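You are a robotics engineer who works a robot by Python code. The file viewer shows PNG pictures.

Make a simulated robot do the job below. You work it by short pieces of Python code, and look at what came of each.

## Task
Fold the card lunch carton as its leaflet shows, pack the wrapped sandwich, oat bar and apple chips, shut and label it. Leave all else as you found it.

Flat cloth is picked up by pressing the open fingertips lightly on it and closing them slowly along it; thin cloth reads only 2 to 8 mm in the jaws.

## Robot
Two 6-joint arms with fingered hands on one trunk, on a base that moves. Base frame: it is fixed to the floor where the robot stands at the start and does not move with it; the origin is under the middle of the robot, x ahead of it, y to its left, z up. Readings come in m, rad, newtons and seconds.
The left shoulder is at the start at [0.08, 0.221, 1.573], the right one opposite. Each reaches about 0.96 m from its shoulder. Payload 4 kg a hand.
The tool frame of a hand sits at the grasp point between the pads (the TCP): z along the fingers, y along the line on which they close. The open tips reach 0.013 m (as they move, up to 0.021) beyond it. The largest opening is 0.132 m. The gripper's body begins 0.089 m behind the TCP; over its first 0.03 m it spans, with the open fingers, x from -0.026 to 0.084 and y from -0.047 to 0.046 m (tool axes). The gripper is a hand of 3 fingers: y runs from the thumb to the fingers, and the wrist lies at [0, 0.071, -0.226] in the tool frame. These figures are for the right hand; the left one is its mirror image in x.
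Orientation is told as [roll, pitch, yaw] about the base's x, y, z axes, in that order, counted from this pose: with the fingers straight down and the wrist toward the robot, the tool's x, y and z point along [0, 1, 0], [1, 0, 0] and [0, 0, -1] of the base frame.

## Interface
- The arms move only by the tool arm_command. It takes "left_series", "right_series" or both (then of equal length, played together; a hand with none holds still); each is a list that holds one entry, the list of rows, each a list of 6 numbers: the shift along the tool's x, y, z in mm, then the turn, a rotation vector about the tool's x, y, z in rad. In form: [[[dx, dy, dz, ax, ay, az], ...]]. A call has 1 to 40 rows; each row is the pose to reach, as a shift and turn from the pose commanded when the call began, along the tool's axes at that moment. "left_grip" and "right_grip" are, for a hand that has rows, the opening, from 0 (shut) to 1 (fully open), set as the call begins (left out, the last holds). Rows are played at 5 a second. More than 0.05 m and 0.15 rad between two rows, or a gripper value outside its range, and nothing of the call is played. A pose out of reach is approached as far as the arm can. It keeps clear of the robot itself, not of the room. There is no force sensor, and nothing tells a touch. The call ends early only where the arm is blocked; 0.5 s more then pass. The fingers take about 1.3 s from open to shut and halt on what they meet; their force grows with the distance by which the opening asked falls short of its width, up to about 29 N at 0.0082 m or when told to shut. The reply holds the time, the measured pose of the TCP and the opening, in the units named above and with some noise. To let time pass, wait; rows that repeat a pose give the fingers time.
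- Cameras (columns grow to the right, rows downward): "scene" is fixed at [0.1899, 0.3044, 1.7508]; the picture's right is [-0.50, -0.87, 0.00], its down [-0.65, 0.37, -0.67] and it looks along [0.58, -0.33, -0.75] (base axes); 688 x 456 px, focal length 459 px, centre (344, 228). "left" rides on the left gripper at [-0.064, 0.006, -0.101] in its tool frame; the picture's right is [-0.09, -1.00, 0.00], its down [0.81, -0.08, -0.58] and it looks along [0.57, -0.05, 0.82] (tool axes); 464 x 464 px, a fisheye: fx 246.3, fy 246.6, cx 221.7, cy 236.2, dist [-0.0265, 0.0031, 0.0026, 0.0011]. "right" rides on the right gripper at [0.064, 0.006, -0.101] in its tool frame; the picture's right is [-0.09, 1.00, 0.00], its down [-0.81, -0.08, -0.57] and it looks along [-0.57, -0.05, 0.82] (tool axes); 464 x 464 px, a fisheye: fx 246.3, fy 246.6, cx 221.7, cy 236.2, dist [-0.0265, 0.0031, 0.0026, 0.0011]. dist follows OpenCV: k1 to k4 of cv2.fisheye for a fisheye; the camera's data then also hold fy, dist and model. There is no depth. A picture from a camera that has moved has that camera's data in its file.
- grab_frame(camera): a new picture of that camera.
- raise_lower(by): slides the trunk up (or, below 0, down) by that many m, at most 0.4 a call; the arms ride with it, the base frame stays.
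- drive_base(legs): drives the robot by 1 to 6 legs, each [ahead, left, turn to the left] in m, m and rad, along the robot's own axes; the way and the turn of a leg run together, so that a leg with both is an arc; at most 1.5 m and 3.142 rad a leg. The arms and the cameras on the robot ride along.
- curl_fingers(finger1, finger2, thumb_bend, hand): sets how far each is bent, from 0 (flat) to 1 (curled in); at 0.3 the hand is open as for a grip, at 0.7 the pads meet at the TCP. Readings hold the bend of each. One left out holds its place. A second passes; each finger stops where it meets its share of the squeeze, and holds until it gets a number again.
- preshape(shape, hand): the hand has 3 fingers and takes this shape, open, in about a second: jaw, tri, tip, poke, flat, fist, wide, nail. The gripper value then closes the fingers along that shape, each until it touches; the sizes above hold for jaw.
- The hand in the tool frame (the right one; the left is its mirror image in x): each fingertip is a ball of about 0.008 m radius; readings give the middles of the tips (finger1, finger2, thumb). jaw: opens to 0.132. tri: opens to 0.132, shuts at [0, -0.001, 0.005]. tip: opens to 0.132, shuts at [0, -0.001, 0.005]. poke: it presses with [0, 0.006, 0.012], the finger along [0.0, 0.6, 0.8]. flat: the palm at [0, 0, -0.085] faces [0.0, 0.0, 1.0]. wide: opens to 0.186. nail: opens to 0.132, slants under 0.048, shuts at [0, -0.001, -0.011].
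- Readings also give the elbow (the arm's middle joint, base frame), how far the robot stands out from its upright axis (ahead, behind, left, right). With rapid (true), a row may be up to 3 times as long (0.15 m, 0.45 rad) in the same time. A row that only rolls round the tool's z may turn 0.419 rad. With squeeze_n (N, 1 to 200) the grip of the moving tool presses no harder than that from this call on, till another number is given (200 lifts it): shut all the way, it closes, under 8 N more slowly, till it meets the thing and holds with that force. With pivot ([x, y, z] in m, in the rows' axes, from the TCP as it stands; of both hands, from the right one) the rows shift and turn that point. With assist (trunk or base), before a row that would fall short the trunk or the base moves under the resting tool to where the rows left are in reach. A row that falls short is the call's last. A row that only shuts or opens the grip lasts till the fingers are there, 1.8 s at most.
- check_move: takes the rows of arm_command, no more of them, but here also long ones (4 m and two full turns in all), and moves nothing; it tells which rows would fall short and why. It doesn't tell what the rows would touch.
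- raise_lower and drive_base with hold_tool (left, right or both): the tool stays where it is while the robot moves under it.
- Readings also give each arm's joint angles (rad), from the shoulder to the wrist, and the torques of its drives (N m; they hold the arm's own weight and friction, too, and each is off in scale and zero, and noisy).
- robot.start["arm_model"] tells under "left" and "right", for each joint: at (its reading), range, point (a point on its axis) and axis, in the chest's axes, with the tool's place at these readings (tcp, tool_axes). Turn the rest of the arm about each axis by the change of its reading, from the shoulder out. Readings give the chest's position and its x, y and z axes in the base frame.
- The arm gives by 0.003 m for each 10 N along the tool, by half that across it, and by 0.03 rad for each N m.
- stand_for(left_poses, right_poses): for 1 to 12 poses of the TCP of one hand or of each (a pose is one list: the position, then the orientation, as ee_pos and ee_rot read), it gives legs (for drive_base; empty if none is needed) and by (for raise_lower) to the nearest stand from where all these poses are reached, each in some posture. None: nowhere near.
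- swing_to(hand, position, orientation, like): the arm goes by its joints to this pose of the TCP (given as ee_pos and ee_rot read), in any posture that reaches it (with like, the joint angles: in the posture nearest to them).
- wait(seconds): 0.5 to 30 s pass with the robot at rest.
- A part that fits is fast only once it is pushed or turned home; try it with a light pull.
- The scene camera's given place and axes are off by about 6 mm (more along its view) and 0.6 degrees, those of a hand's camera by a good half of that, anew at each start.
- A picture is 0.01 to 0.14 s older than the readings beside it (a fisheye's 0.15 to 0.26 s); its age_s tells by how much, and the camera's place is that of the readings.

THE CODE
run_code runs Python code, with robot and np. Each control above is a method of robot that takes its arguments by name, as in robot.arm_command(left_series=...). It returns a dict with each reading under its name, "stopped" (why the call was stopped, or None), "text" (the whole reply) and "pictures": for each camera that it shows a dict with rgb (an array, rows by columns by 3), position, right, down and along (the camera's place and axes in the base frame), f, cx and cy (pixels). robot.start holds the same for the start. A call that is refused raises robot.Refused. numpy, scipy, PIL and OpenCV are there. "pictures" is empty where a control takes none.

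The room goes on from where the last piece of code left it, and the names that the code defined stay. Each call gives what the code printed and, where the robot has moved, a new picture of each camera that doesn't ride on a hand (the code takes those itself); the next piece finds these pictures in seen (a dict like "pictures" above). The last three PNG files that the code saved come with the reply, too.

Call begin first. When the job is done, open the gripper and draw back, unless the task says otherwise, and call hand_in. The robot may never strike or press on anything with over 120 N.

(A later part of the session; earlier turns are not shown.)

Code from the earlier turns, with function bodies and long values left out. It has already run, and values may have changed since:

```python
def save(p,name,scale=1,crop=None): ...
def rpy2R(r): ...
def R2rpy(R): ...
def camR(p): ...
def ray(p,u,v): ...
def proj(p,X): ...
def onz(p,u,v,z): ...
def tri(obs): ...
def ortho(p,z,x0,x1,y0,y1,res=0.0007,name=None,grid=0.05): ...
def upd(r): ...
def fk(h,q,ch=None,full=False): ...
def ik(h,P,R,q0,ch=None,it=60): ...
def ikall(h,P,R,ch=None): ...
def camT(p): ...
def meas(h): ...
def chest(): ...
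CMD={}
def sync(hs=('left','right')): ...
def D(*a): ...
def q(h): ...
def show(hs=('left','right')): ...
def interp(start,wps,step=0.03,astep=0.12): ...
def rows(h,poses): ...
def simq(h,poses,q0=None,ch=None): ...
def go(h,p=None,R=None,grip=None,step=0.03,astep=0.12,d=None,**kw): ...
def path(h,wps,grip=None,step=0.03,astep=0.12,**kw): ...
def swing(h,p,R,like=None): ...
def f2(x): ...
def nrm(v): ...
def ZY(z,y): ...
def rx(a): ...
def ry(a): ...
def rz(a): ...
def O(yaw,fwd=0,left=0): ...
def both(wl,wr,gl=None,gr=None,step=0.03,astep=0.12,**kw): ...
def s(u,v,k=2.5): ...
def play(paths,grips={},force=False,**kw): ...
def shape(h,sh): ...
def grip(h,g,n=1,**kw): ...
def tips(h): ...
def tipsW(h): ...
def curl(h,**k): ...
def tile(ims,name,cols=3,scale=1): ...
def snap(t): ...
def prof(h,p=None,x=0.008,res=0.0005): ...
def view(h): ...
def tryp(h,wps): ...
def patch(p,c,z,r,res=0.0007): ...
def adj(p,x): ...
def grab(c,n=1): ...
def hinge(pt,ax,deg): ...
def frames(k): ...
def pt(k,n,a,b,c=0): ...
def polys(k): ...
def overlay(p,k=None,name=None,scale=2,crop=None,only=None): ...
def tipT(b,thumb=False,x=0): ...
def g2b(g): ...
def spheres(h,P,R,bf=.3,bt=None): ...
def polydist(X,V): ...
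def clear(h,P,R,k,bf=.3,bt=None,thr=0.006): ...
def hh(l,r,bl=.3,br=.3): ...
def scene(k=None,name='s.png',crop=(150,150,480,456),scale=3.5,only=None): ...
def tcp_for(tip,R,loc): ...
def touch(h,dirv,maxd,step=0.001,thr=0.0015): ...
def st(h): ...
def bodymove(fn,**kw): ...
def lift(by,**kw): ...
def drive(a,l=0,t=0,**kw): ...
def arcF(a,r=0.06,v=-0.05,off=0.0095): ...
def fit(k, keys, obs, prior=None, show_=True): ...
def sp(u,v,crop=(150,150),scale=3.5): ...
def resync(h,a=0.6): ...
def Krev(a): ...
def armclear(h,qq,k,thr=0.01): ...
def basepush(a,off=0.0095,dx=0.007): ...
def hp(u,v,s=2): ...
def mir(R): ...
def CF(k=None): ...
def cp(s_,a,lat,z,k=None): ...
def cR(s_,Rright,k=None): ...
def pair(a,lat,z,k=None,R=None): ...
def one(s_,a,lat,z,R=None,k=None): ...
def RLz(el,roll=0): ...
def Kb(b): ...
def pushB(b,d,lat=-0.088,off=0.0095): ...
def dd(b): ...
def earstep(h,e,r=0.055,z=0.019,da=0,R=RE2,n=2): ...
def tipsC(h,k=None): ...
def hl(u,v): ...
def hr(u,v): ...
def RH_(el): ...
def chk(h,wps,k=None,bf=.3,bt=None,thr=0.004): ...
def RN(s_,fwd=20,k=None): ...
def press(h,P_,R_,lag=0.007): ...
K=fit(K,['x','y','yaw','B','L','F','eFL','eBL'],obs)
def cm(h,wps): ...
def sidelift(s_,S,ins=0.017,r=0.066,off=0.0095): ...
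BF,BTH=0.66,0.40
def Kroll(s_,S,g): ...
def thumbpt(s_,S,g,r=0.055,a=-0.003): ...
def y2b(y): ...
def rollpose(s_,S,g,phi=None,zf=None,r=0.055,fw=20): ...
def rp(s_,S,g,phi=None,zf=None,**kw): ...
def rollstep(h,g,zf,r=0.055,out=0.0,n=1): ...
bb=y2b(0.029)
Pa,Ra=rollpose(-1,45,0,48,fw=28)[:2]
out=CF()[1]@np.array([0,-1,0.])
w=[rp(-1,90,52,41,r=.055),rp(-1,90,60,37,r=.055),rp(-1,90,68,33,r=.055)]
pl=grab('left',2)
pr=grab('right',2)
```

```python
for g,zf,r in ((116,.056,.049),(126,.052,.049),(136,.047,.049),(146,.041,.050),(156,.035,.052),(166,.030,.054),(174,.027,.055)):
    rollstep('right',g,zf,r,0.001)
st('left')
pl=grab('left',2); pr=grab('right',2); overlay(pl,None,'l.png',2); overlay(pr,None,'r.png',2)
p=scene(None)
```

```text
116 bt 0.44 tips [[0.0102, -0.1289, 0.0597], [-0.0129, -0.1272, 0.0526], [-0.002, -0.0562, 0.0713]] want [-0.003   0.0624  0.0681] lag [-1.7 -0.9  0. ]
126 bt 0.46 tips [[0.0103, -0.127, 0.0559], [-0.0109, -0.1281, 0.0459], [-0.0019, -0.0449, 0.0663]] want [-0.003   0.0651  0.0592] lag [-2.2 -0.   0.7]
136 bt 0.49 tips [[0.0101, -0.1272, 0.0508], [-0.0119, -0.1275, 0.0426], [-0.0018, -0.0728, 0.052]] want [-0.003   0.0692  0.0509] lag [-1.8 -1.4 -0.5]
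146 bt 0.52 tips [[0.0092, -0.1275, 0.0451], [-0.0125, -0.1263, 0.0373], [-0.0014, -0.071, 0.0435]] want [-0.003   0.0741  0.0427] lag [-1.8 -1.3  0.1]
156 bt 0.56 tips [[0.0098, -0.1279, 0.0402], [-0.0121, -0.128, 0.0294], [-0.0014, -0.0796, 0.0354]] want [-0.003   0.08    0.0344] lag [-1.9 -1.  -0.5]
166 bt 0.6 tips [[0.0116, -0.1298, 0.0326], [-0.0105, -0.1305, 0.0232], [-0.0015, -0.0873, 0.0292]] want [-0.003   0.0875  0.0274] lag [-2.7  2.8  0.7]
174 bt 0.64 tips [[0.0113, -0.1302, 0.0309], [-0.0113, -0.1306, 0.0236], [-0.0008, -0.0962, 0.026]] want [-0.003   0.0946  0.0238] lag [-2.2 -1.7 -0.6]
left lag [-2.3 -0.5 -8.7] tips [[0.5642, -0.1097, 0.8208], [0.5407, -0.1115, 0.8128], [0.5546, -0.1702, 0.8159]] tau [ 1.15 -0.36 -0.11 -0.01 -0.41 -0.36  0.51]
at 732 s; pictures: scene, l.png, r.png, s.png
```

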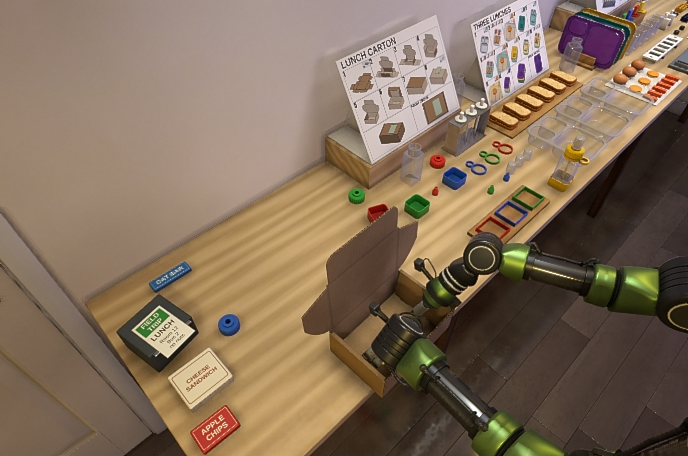

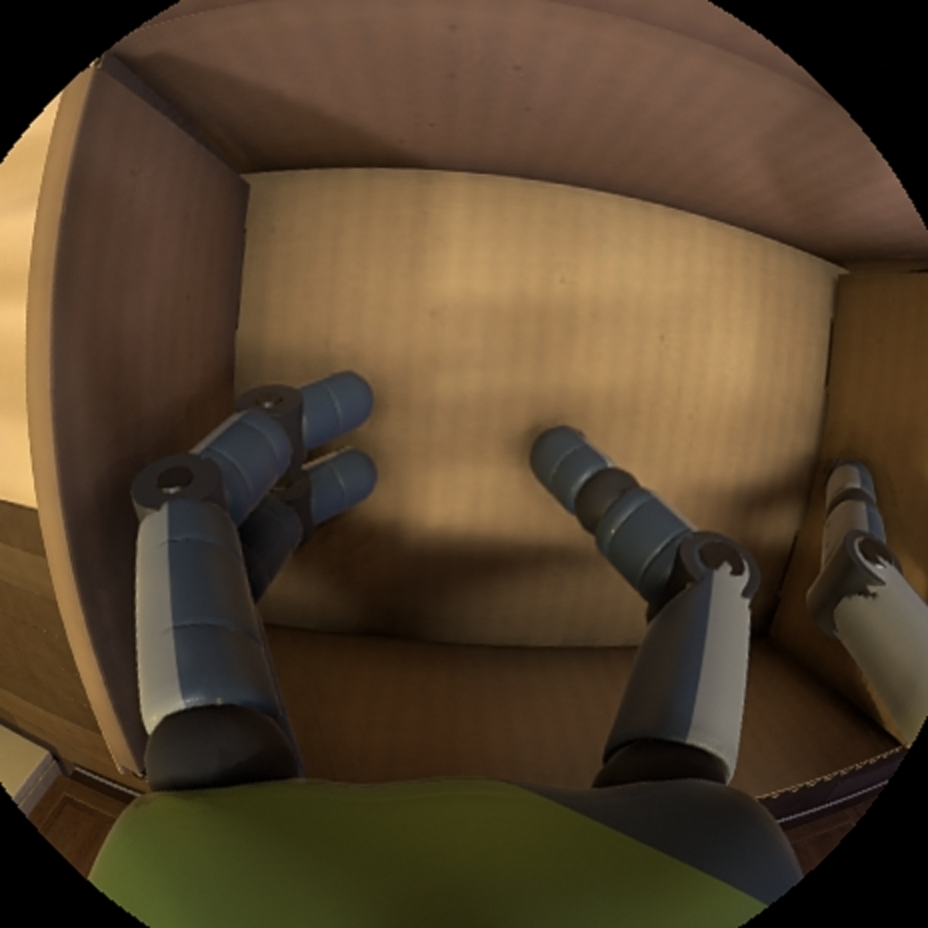

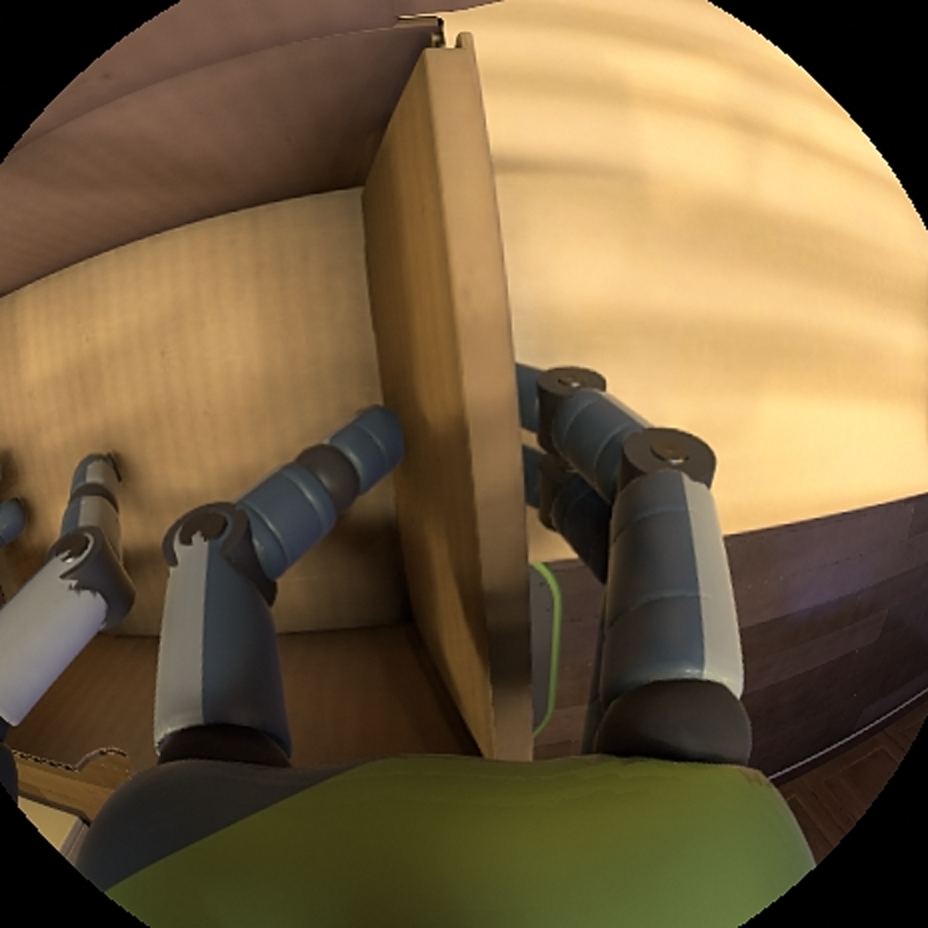

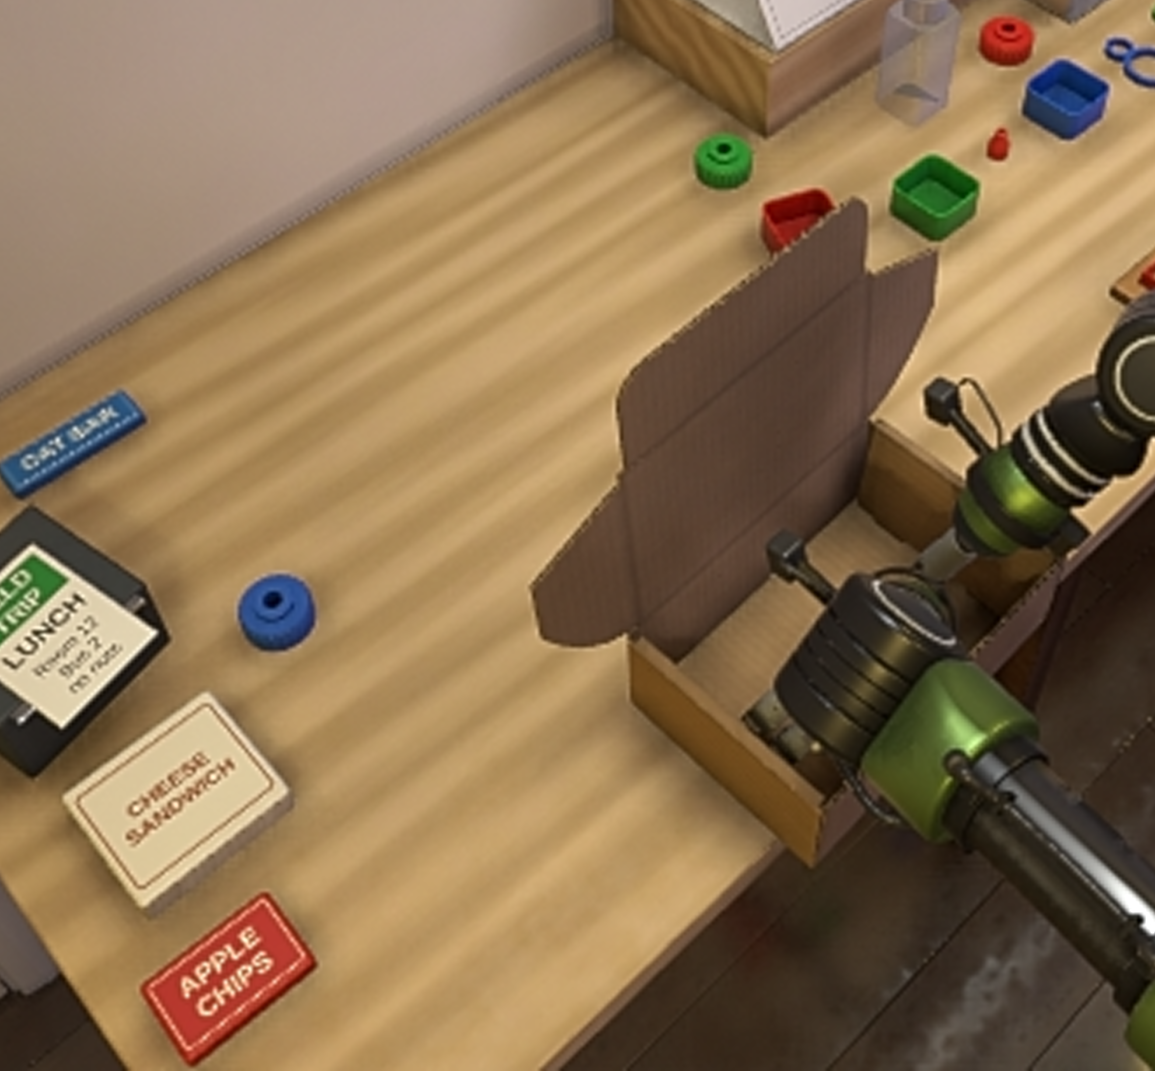

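```python
print(CMD['right'][0],cp(-1,-0.005,0.116,0.027))
go('right',cp(-1,-0.005,0.116,0.027),cR(-1,O(-90,20,-3)),step=0.004,astep=0.04); print(tipsC('right'))
for n_ in (10,16,22):
    grip('right',0.0,6,squeeze_n=n_); t=np.array(tipsC('right')); print(n_,t.tolist(),'gap',round(t[2,1]-t[:2,1].mean(),4))
pl=grab('left',2); pr=grab('right',2); overlay(pl,None,'l.png',2); overlay(pr,None,'r.png',2)
```

```text
[ 0.5586 -0.2905  0.8317] [ 0.5584 -0.2933  0.8285]
right p [ 0.56   -0.294   0.8289] rpy [ 20.2  -2.9 -88. ] err mm [ 1.6 -0.7  0.4] w 0.0287 q [-0.36  0.03  0.    1.45  0.6  -1.04  1.57]
[[0.0091, -0.1307, 0.0287], [-0.0121, -0.1313, 0.0179], [-0.0017, -0.0894, 0.0214]]
10 [[0.0088, -0.1296, 0.0263], [-0.0132, -0.1291, 0.0164], [-0.0024, -0.101, 0.0204]] gap 0.0283
16 [[0.0092, -0.1273, 0.0255], [-0.0125, -0.1268, 0.0167], [-0.0016, -0.1045, 0.0222]] gap 0.0226
22 [[0.009, -0.1264, 0.0251], [-0.0124, -0.1266, 0.0167], [-0.002, -0.1056, 0.0217]] gap 0.0209
at 740 s; pictures: scene, l.png, r.png
```

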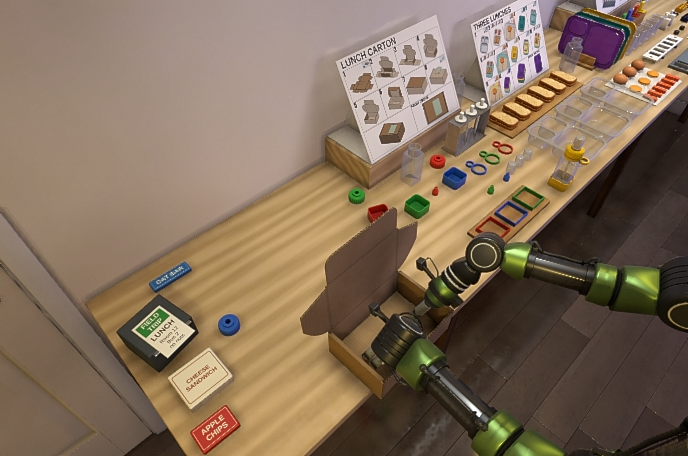

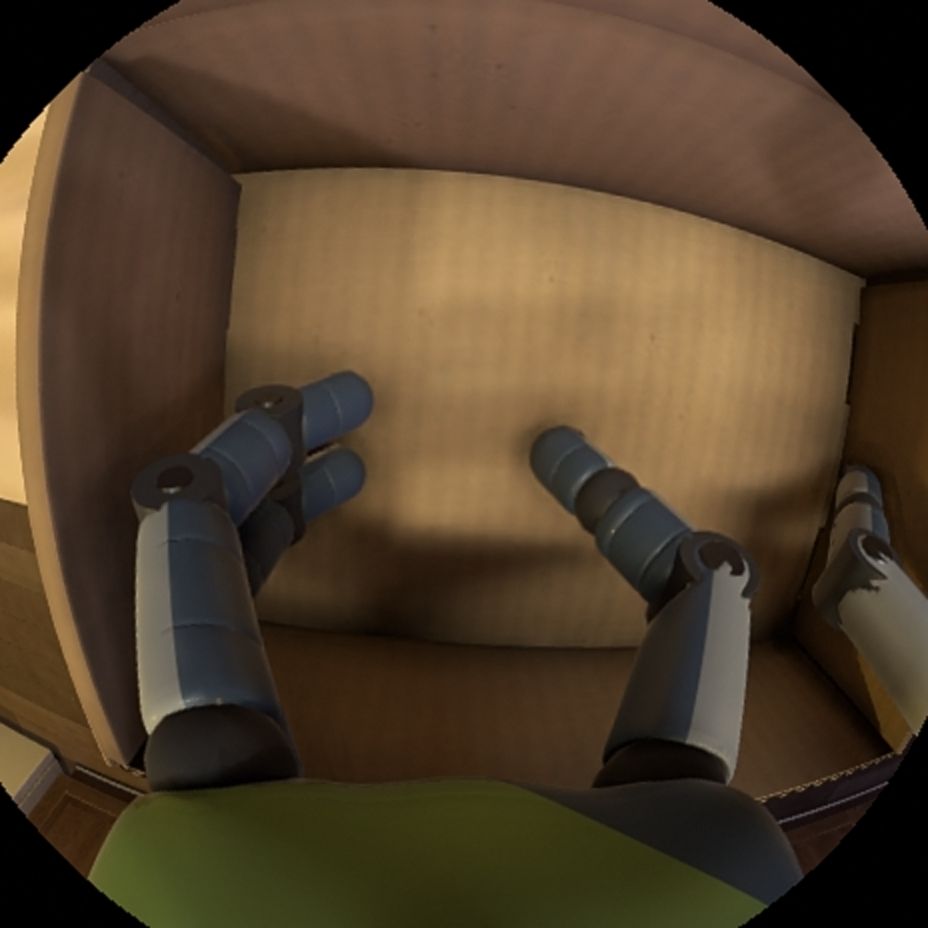

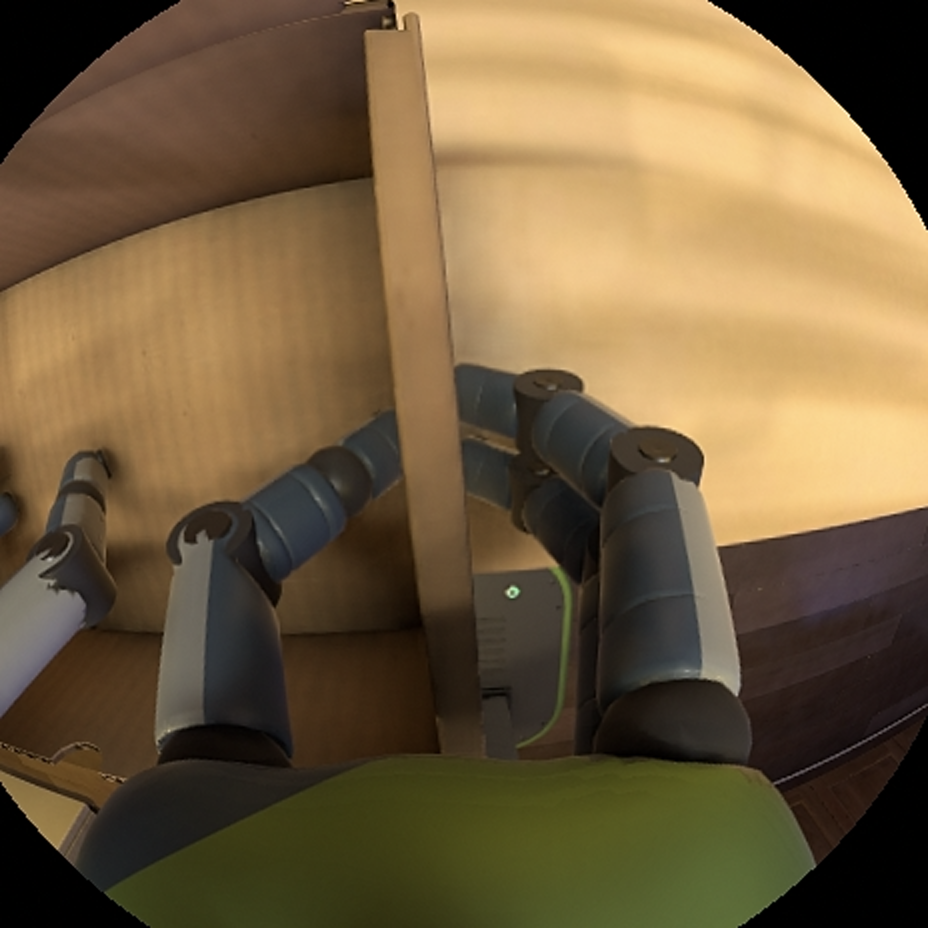

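```python
go('right',d=[0,0,-0.003],step=0.002); go('right',d=[0,0,0.003],step=0.002)
for g_ in (0.06,0.12,0.2,0.3):
    grip('right',g_,3,squeeze_n=200); print(g_,tipsC('right'))
go('right',cp(-1,-0.005,0.104,0.027),grip=0.45,step=0.003)
pl=grab('left',2); pr=grab('right',2); overlay(pl,None,'l.png',2); overlay(pr,None,'r.png',2)
K.update(SR=90,aR=90,bR=90)
p=scene(K)
```

```text
right p [ 0.5603 -0.2937  0.8253] rpy [ 20.2  -3.1 -87.9] err mm [ 1.9 -0.4 -0.2] w 0.01 q [-0.36  0.04  0.    1.44  0.6  -1.03  1.56]
right p [ 0.56   -0.2937  0.8256] rpy [ 20.1  -3.2 -87.9] err mm [ 1.6 -0.4 -2.9] w 0.01 q [-0.36  0.03  0.    1.45  0.6  -1.04  1.57]
0.06 [[0.0107, -0.1275, 0.0275], [-0.012, -0.1254, 0.0178], [-0.0014, -0.1028, 0.0236]]
0.12 [[0.0091, -0.1292, 0.0272], [-0.0132, -0.1297, 0.0175], [-0.0025, -0.1008, 0.0235]]
0.2 [[0.0099, -0.1364, 0.0265], [-0.0139, -0.137, 0.0197], [-0.002, -0.0941, 0.0221]]
0.3 [[0.0097, -0.1434, 0.027], [-0.0131, -0.1439, 0.0193], [-0.003, -0.0861, 0.0212]]
right p [ 0.5588 -0.2799  0.8276] rpy [ 20.2  -3.  -87.9] err mm [ 0.9  1.4 -0.9] w 0.0589 q [-0.39  0.04  0.    1.44  0.59 -1.02  1.59]
at 747 s; pictures: scene, l.png, r.png, s.png
```

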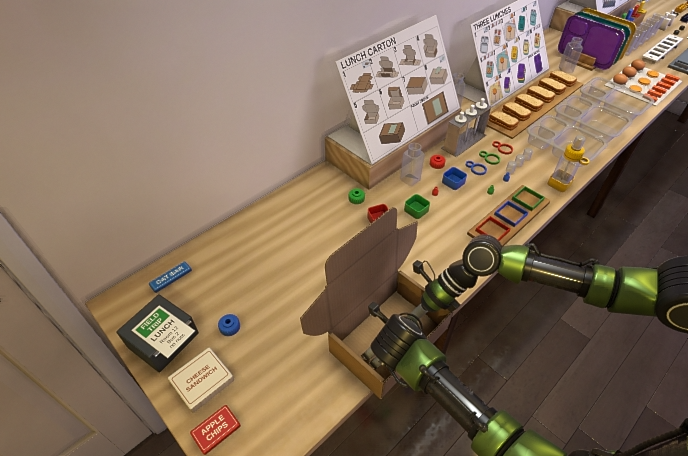

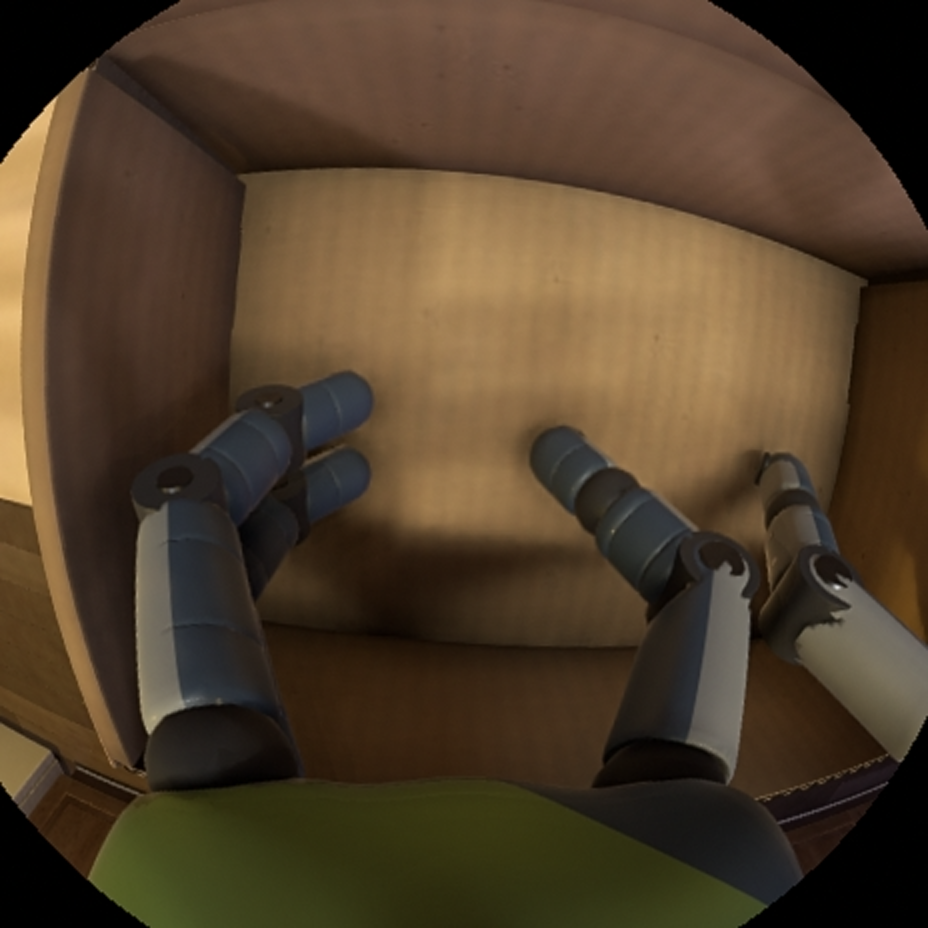

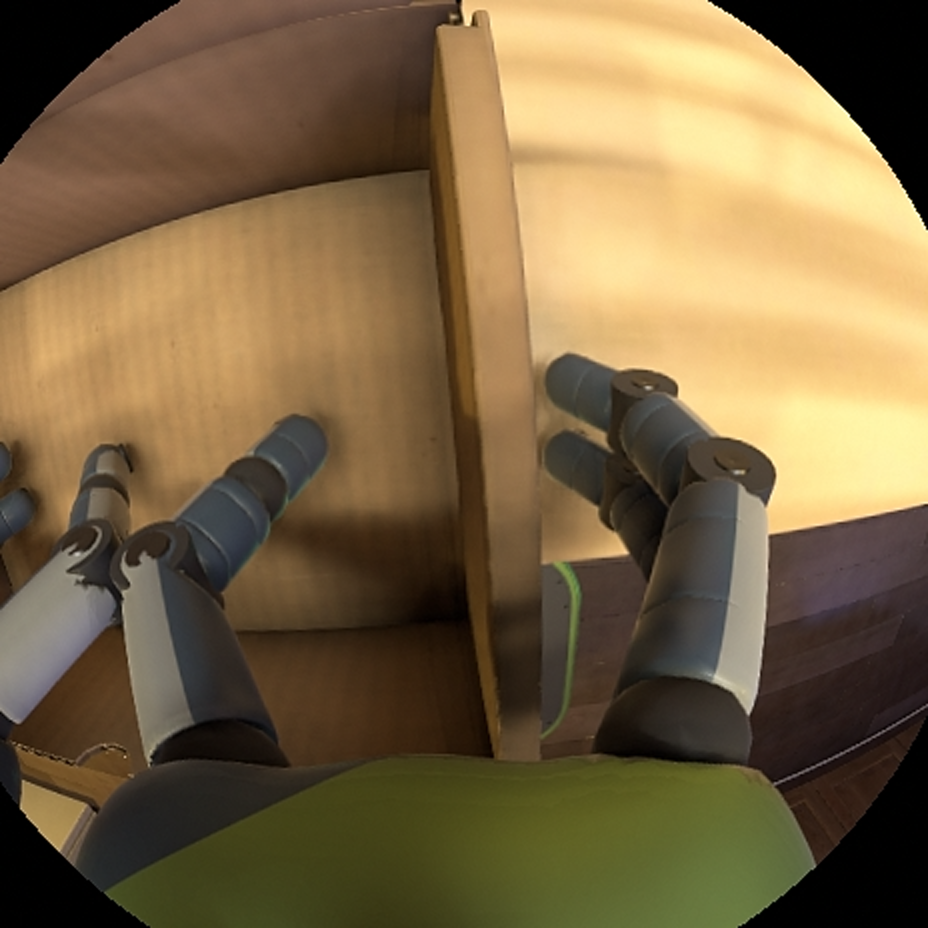

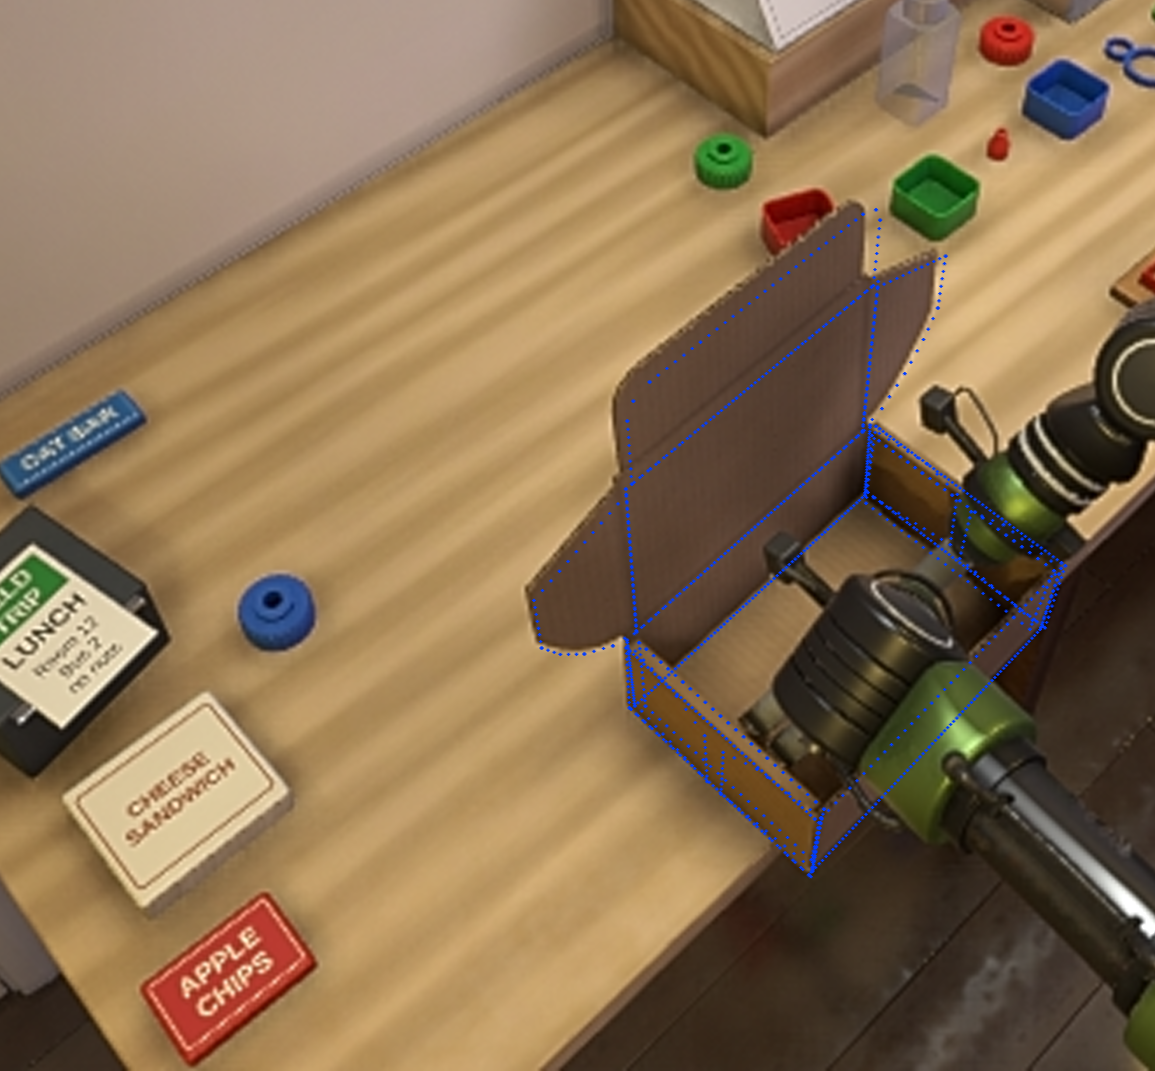

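```python
go('left',d=[0,0,0.025],step=0.008,quiet=True); resync('left',1.0)
w=[(cp(1,-0.03,0.04,0.14),RN(1,20)),(cp(1,-0.05,0.20,0.17),RN(1,20))]
chk('left',w,K,bb,bb); path('left',w,step=0.025)
go('right',cp(-1,-0.005,0.115,0.04),cR(-1,O(-90,20,0)),step=0.005,quiet=True)
grip('right',0.2,3); grip('right',0.0,6,squeeze_n=10); print(tipsC('right'))
o,Rc=CF(); 
K2=dict(K,x=0.625,y=-0.17,yaw=0.0)
def carry(h,k1,k2,pose=None):
    o1,R1=CF(k1); o2,R2=CF(k2); P_,R_=pose or CMD[h]; return o2+R2@R1.T@(P_-o1),R2@R1.T@R_
tg=carry('right',K,K2)
go('right',*tg,step=0.006,astep=0.02); print(tipsW('right'))
for g_ in (0.1,0.2,0.32): grip('right',g_,2,squeeze_n=200)
K=K2
pr=grab('right',2); overlay(pr,K,'r.png',2)
p=scene(K)
```

```text
left ik 0.0 [ 0.41 -0.11  0.    2.02  0.77 -1.81  1.29] min q2 -0.14 {}
left p [0.5048 0.0225 0.9709] rpy [-19.9  -1.3  92.1] err mm [ 3.   1.7 -0.6] w 0.0427 q [ 0.42 -0.11  0.    2.02  0.77 -1.81  1.29]
[[0.0101, -0.1251, 0.0397], [-0.0131, -0.1238, 0.031], [-0.0025, -0.1026, 0.0373]]
right p [ 0.6228 -0.2849  0.8424] rpy [ 20.1  -0.2 -90.2] err mm [2.8 0.1 0.9] w 0.0073 q [-0.31  0.18  0.    1.3   0.66 -1.03  1.54]
[[ 0.6358 -0.2946  0.8414]
 [ 0.6138 -0.2973  0.8337]
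 [ 0.6241 -0.2736  0.8399]]
at 763 s; pictures: scene, r.png, s.png
```

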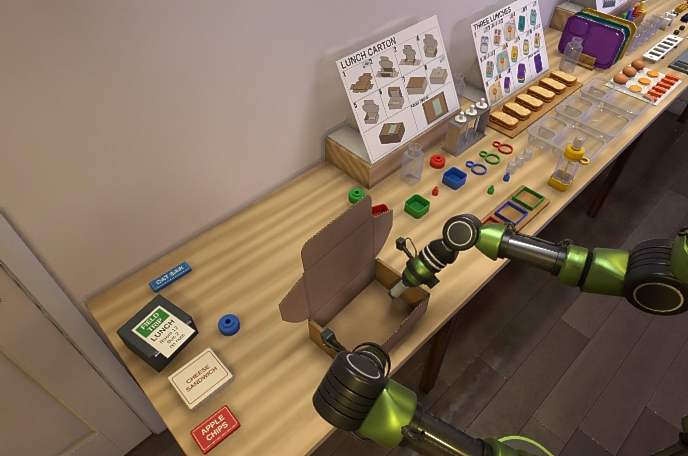

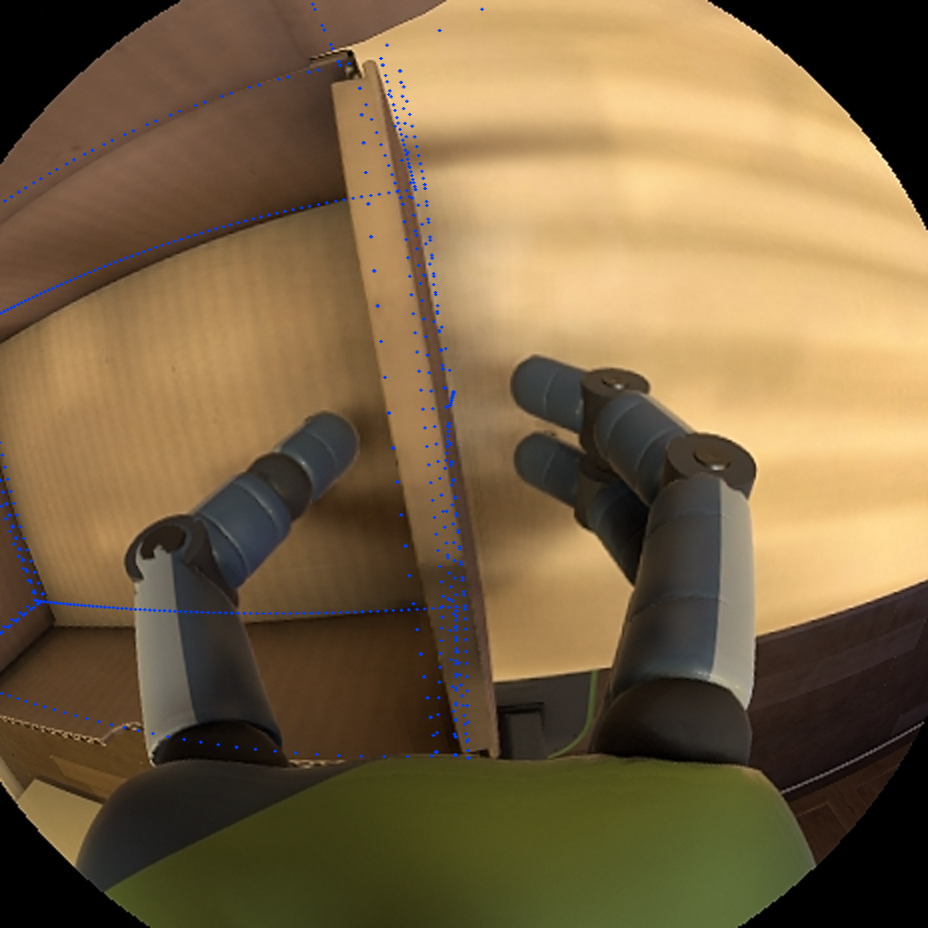

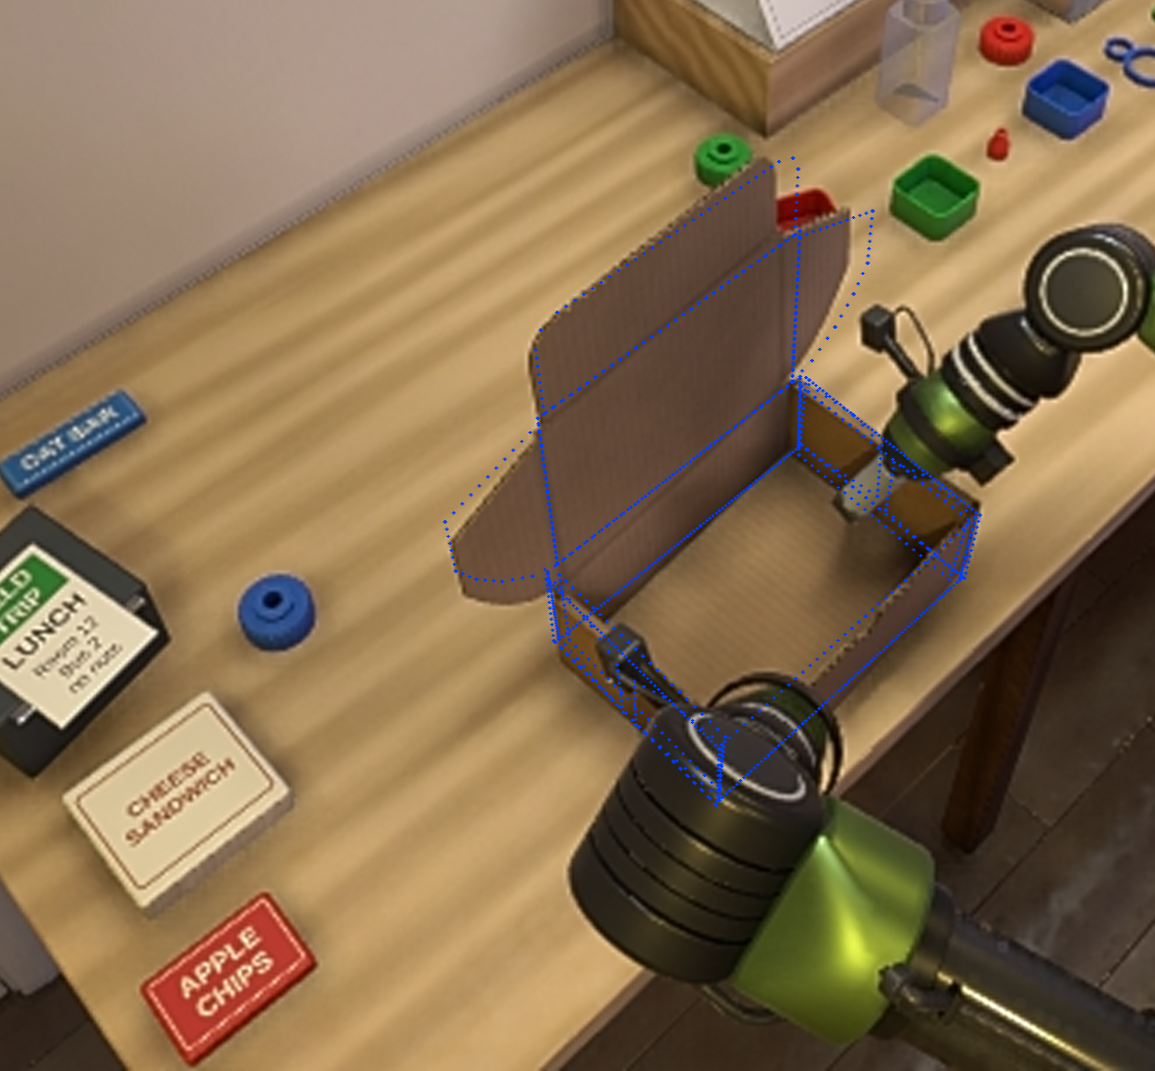

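```python
K.update(x=0.6165,y=-0.168,yaw=4.0)
w=[(CMD['right'][0]+np.array([-0.02,0,0.11]),CMD['right'][1]),(CMD['right'][0]+np.array([-0.09,0.0,0.16]),CMD['right'][1])]
chk('right',w,K,bb,bb); path('right',w,step=0.02)
pr=grab('right',2); overlay(pr,K,'r.png',2)
go('right',[0.44,-0.45,1.05],step=0.03)
go('left',[0.47,0.0,1.05],step=0.03,grip=1.0)
drive(0.06,0.32)
p=scene(K,crop=(100,150,480,456),scale=3.2)
```

```text
right ik 0.0 [-0.38 -0.02  0.    2.01  0.53 -1.42  1.9 ] min q2 -0.02 {}
right p [ 0.5314 -0.2851  1.0009] rpy [ 20.1  -0.2 -90.2] err mm [ 1.4 -0.1 -0.6] w 0.0425 q [-0.39 -0.02  0.    2.01  0.52 -1.42  1.91]
right p [ 0.4383 -0.4475  1.0489] rpy [ 20.3   0.2 -90.1] err mm [-1.7  2.5 -1.1] w 0.0425 q [ 0.12 -0.29  0.    2.41  0.76 -1.78  1.62]
left p [ 0.4725 -0.0006  1.0477] rpy [-19.9  -1.5  92.3] err mm [ 2.5 -0.6 -2.3] w 0.1302 q [ 0.39 -0.14  0.    2.29  0.82 -1.96  1.49]
chest [0.101  0.0493 1.4845] heading [0.0859, 0.0726, 0.24]
at 772 s; pictures: scene, r.png, s.png
```

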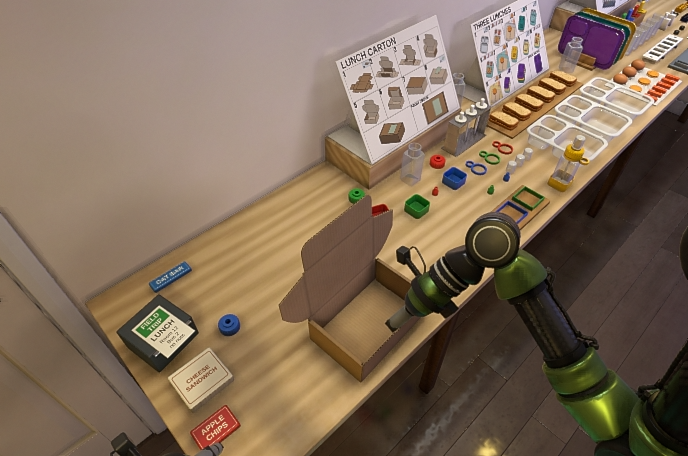

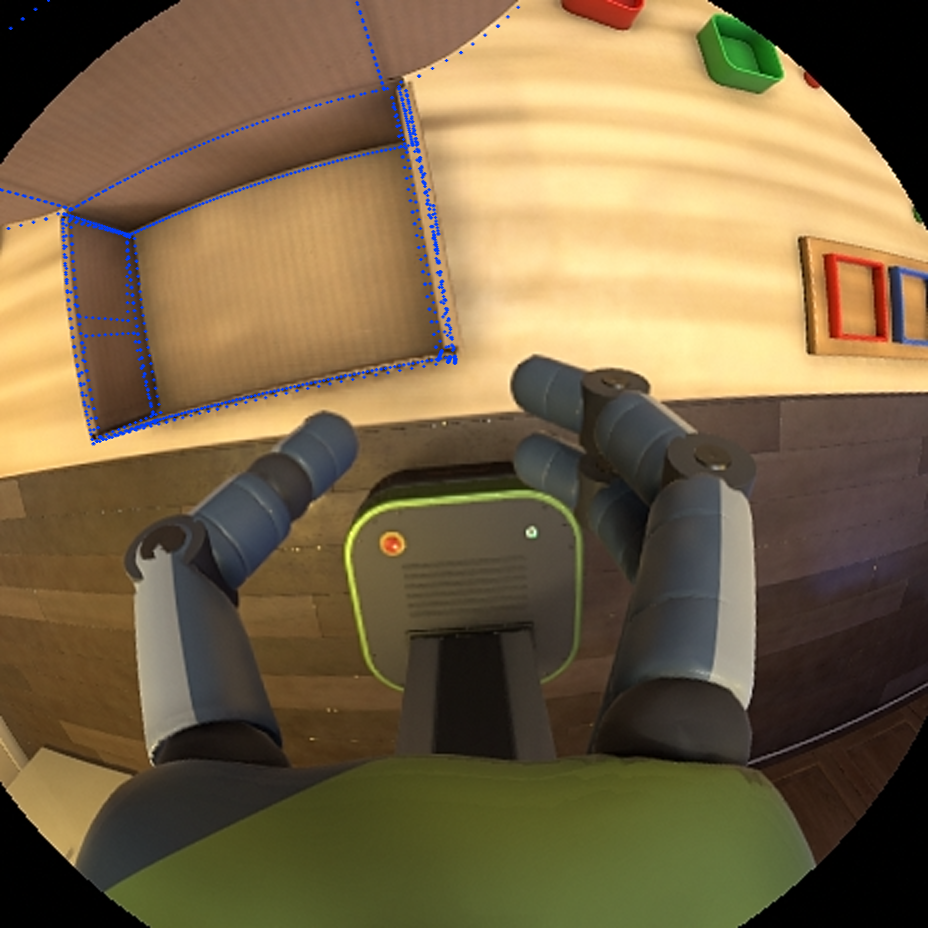

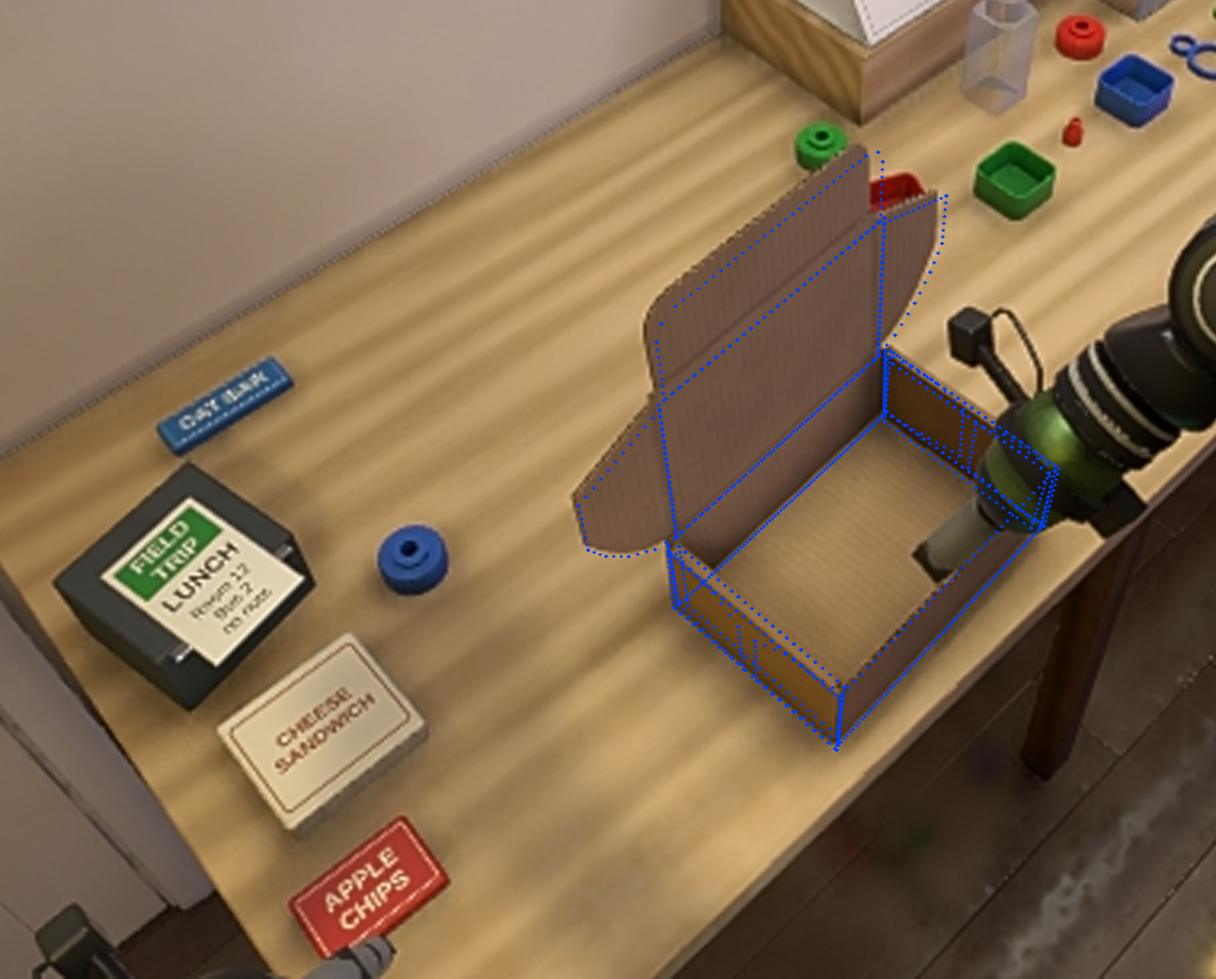

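```python
K.update(x=0.6175,y=-0.1685)
go('left',[0.68,0.23,0.98],O(90,33),step=0.03); robot.wait(seconds=0.5)
pA=grab('left',3); overlay(pA,None,'a.png',2.2)
go('left',[0.80,0.14,0.98],O(90,45),step=0.03); robot.wait(seconds=0.5)
pB=grab('left',3); overlay(pB,None,'b.png',2.2)
print(pA['position'],pB['position'])
```

```text
left p [0.6822 0.2277 0.9795] rpy [-32.9  -0.1  90.5] err mm [ 2.2 -2.3 -0.5] w 0.1315 q [ 0.07  0.01  0.    1.84  0.75 -1.39  1.33]
left p [0.8035 0.1389 0.9773] rpy [-44.9   0.2  90.3] err mm [ 3.5 -1.1 -2.7] w 0.1315 q [-0.13  0.23  0.    1.48  0.74 -1.    1.23]
[0.6825 0.2348 1.1051] [0.7756 0.1466 1.1026]
at 777 s; pictures: scene, a.png, b.png
```

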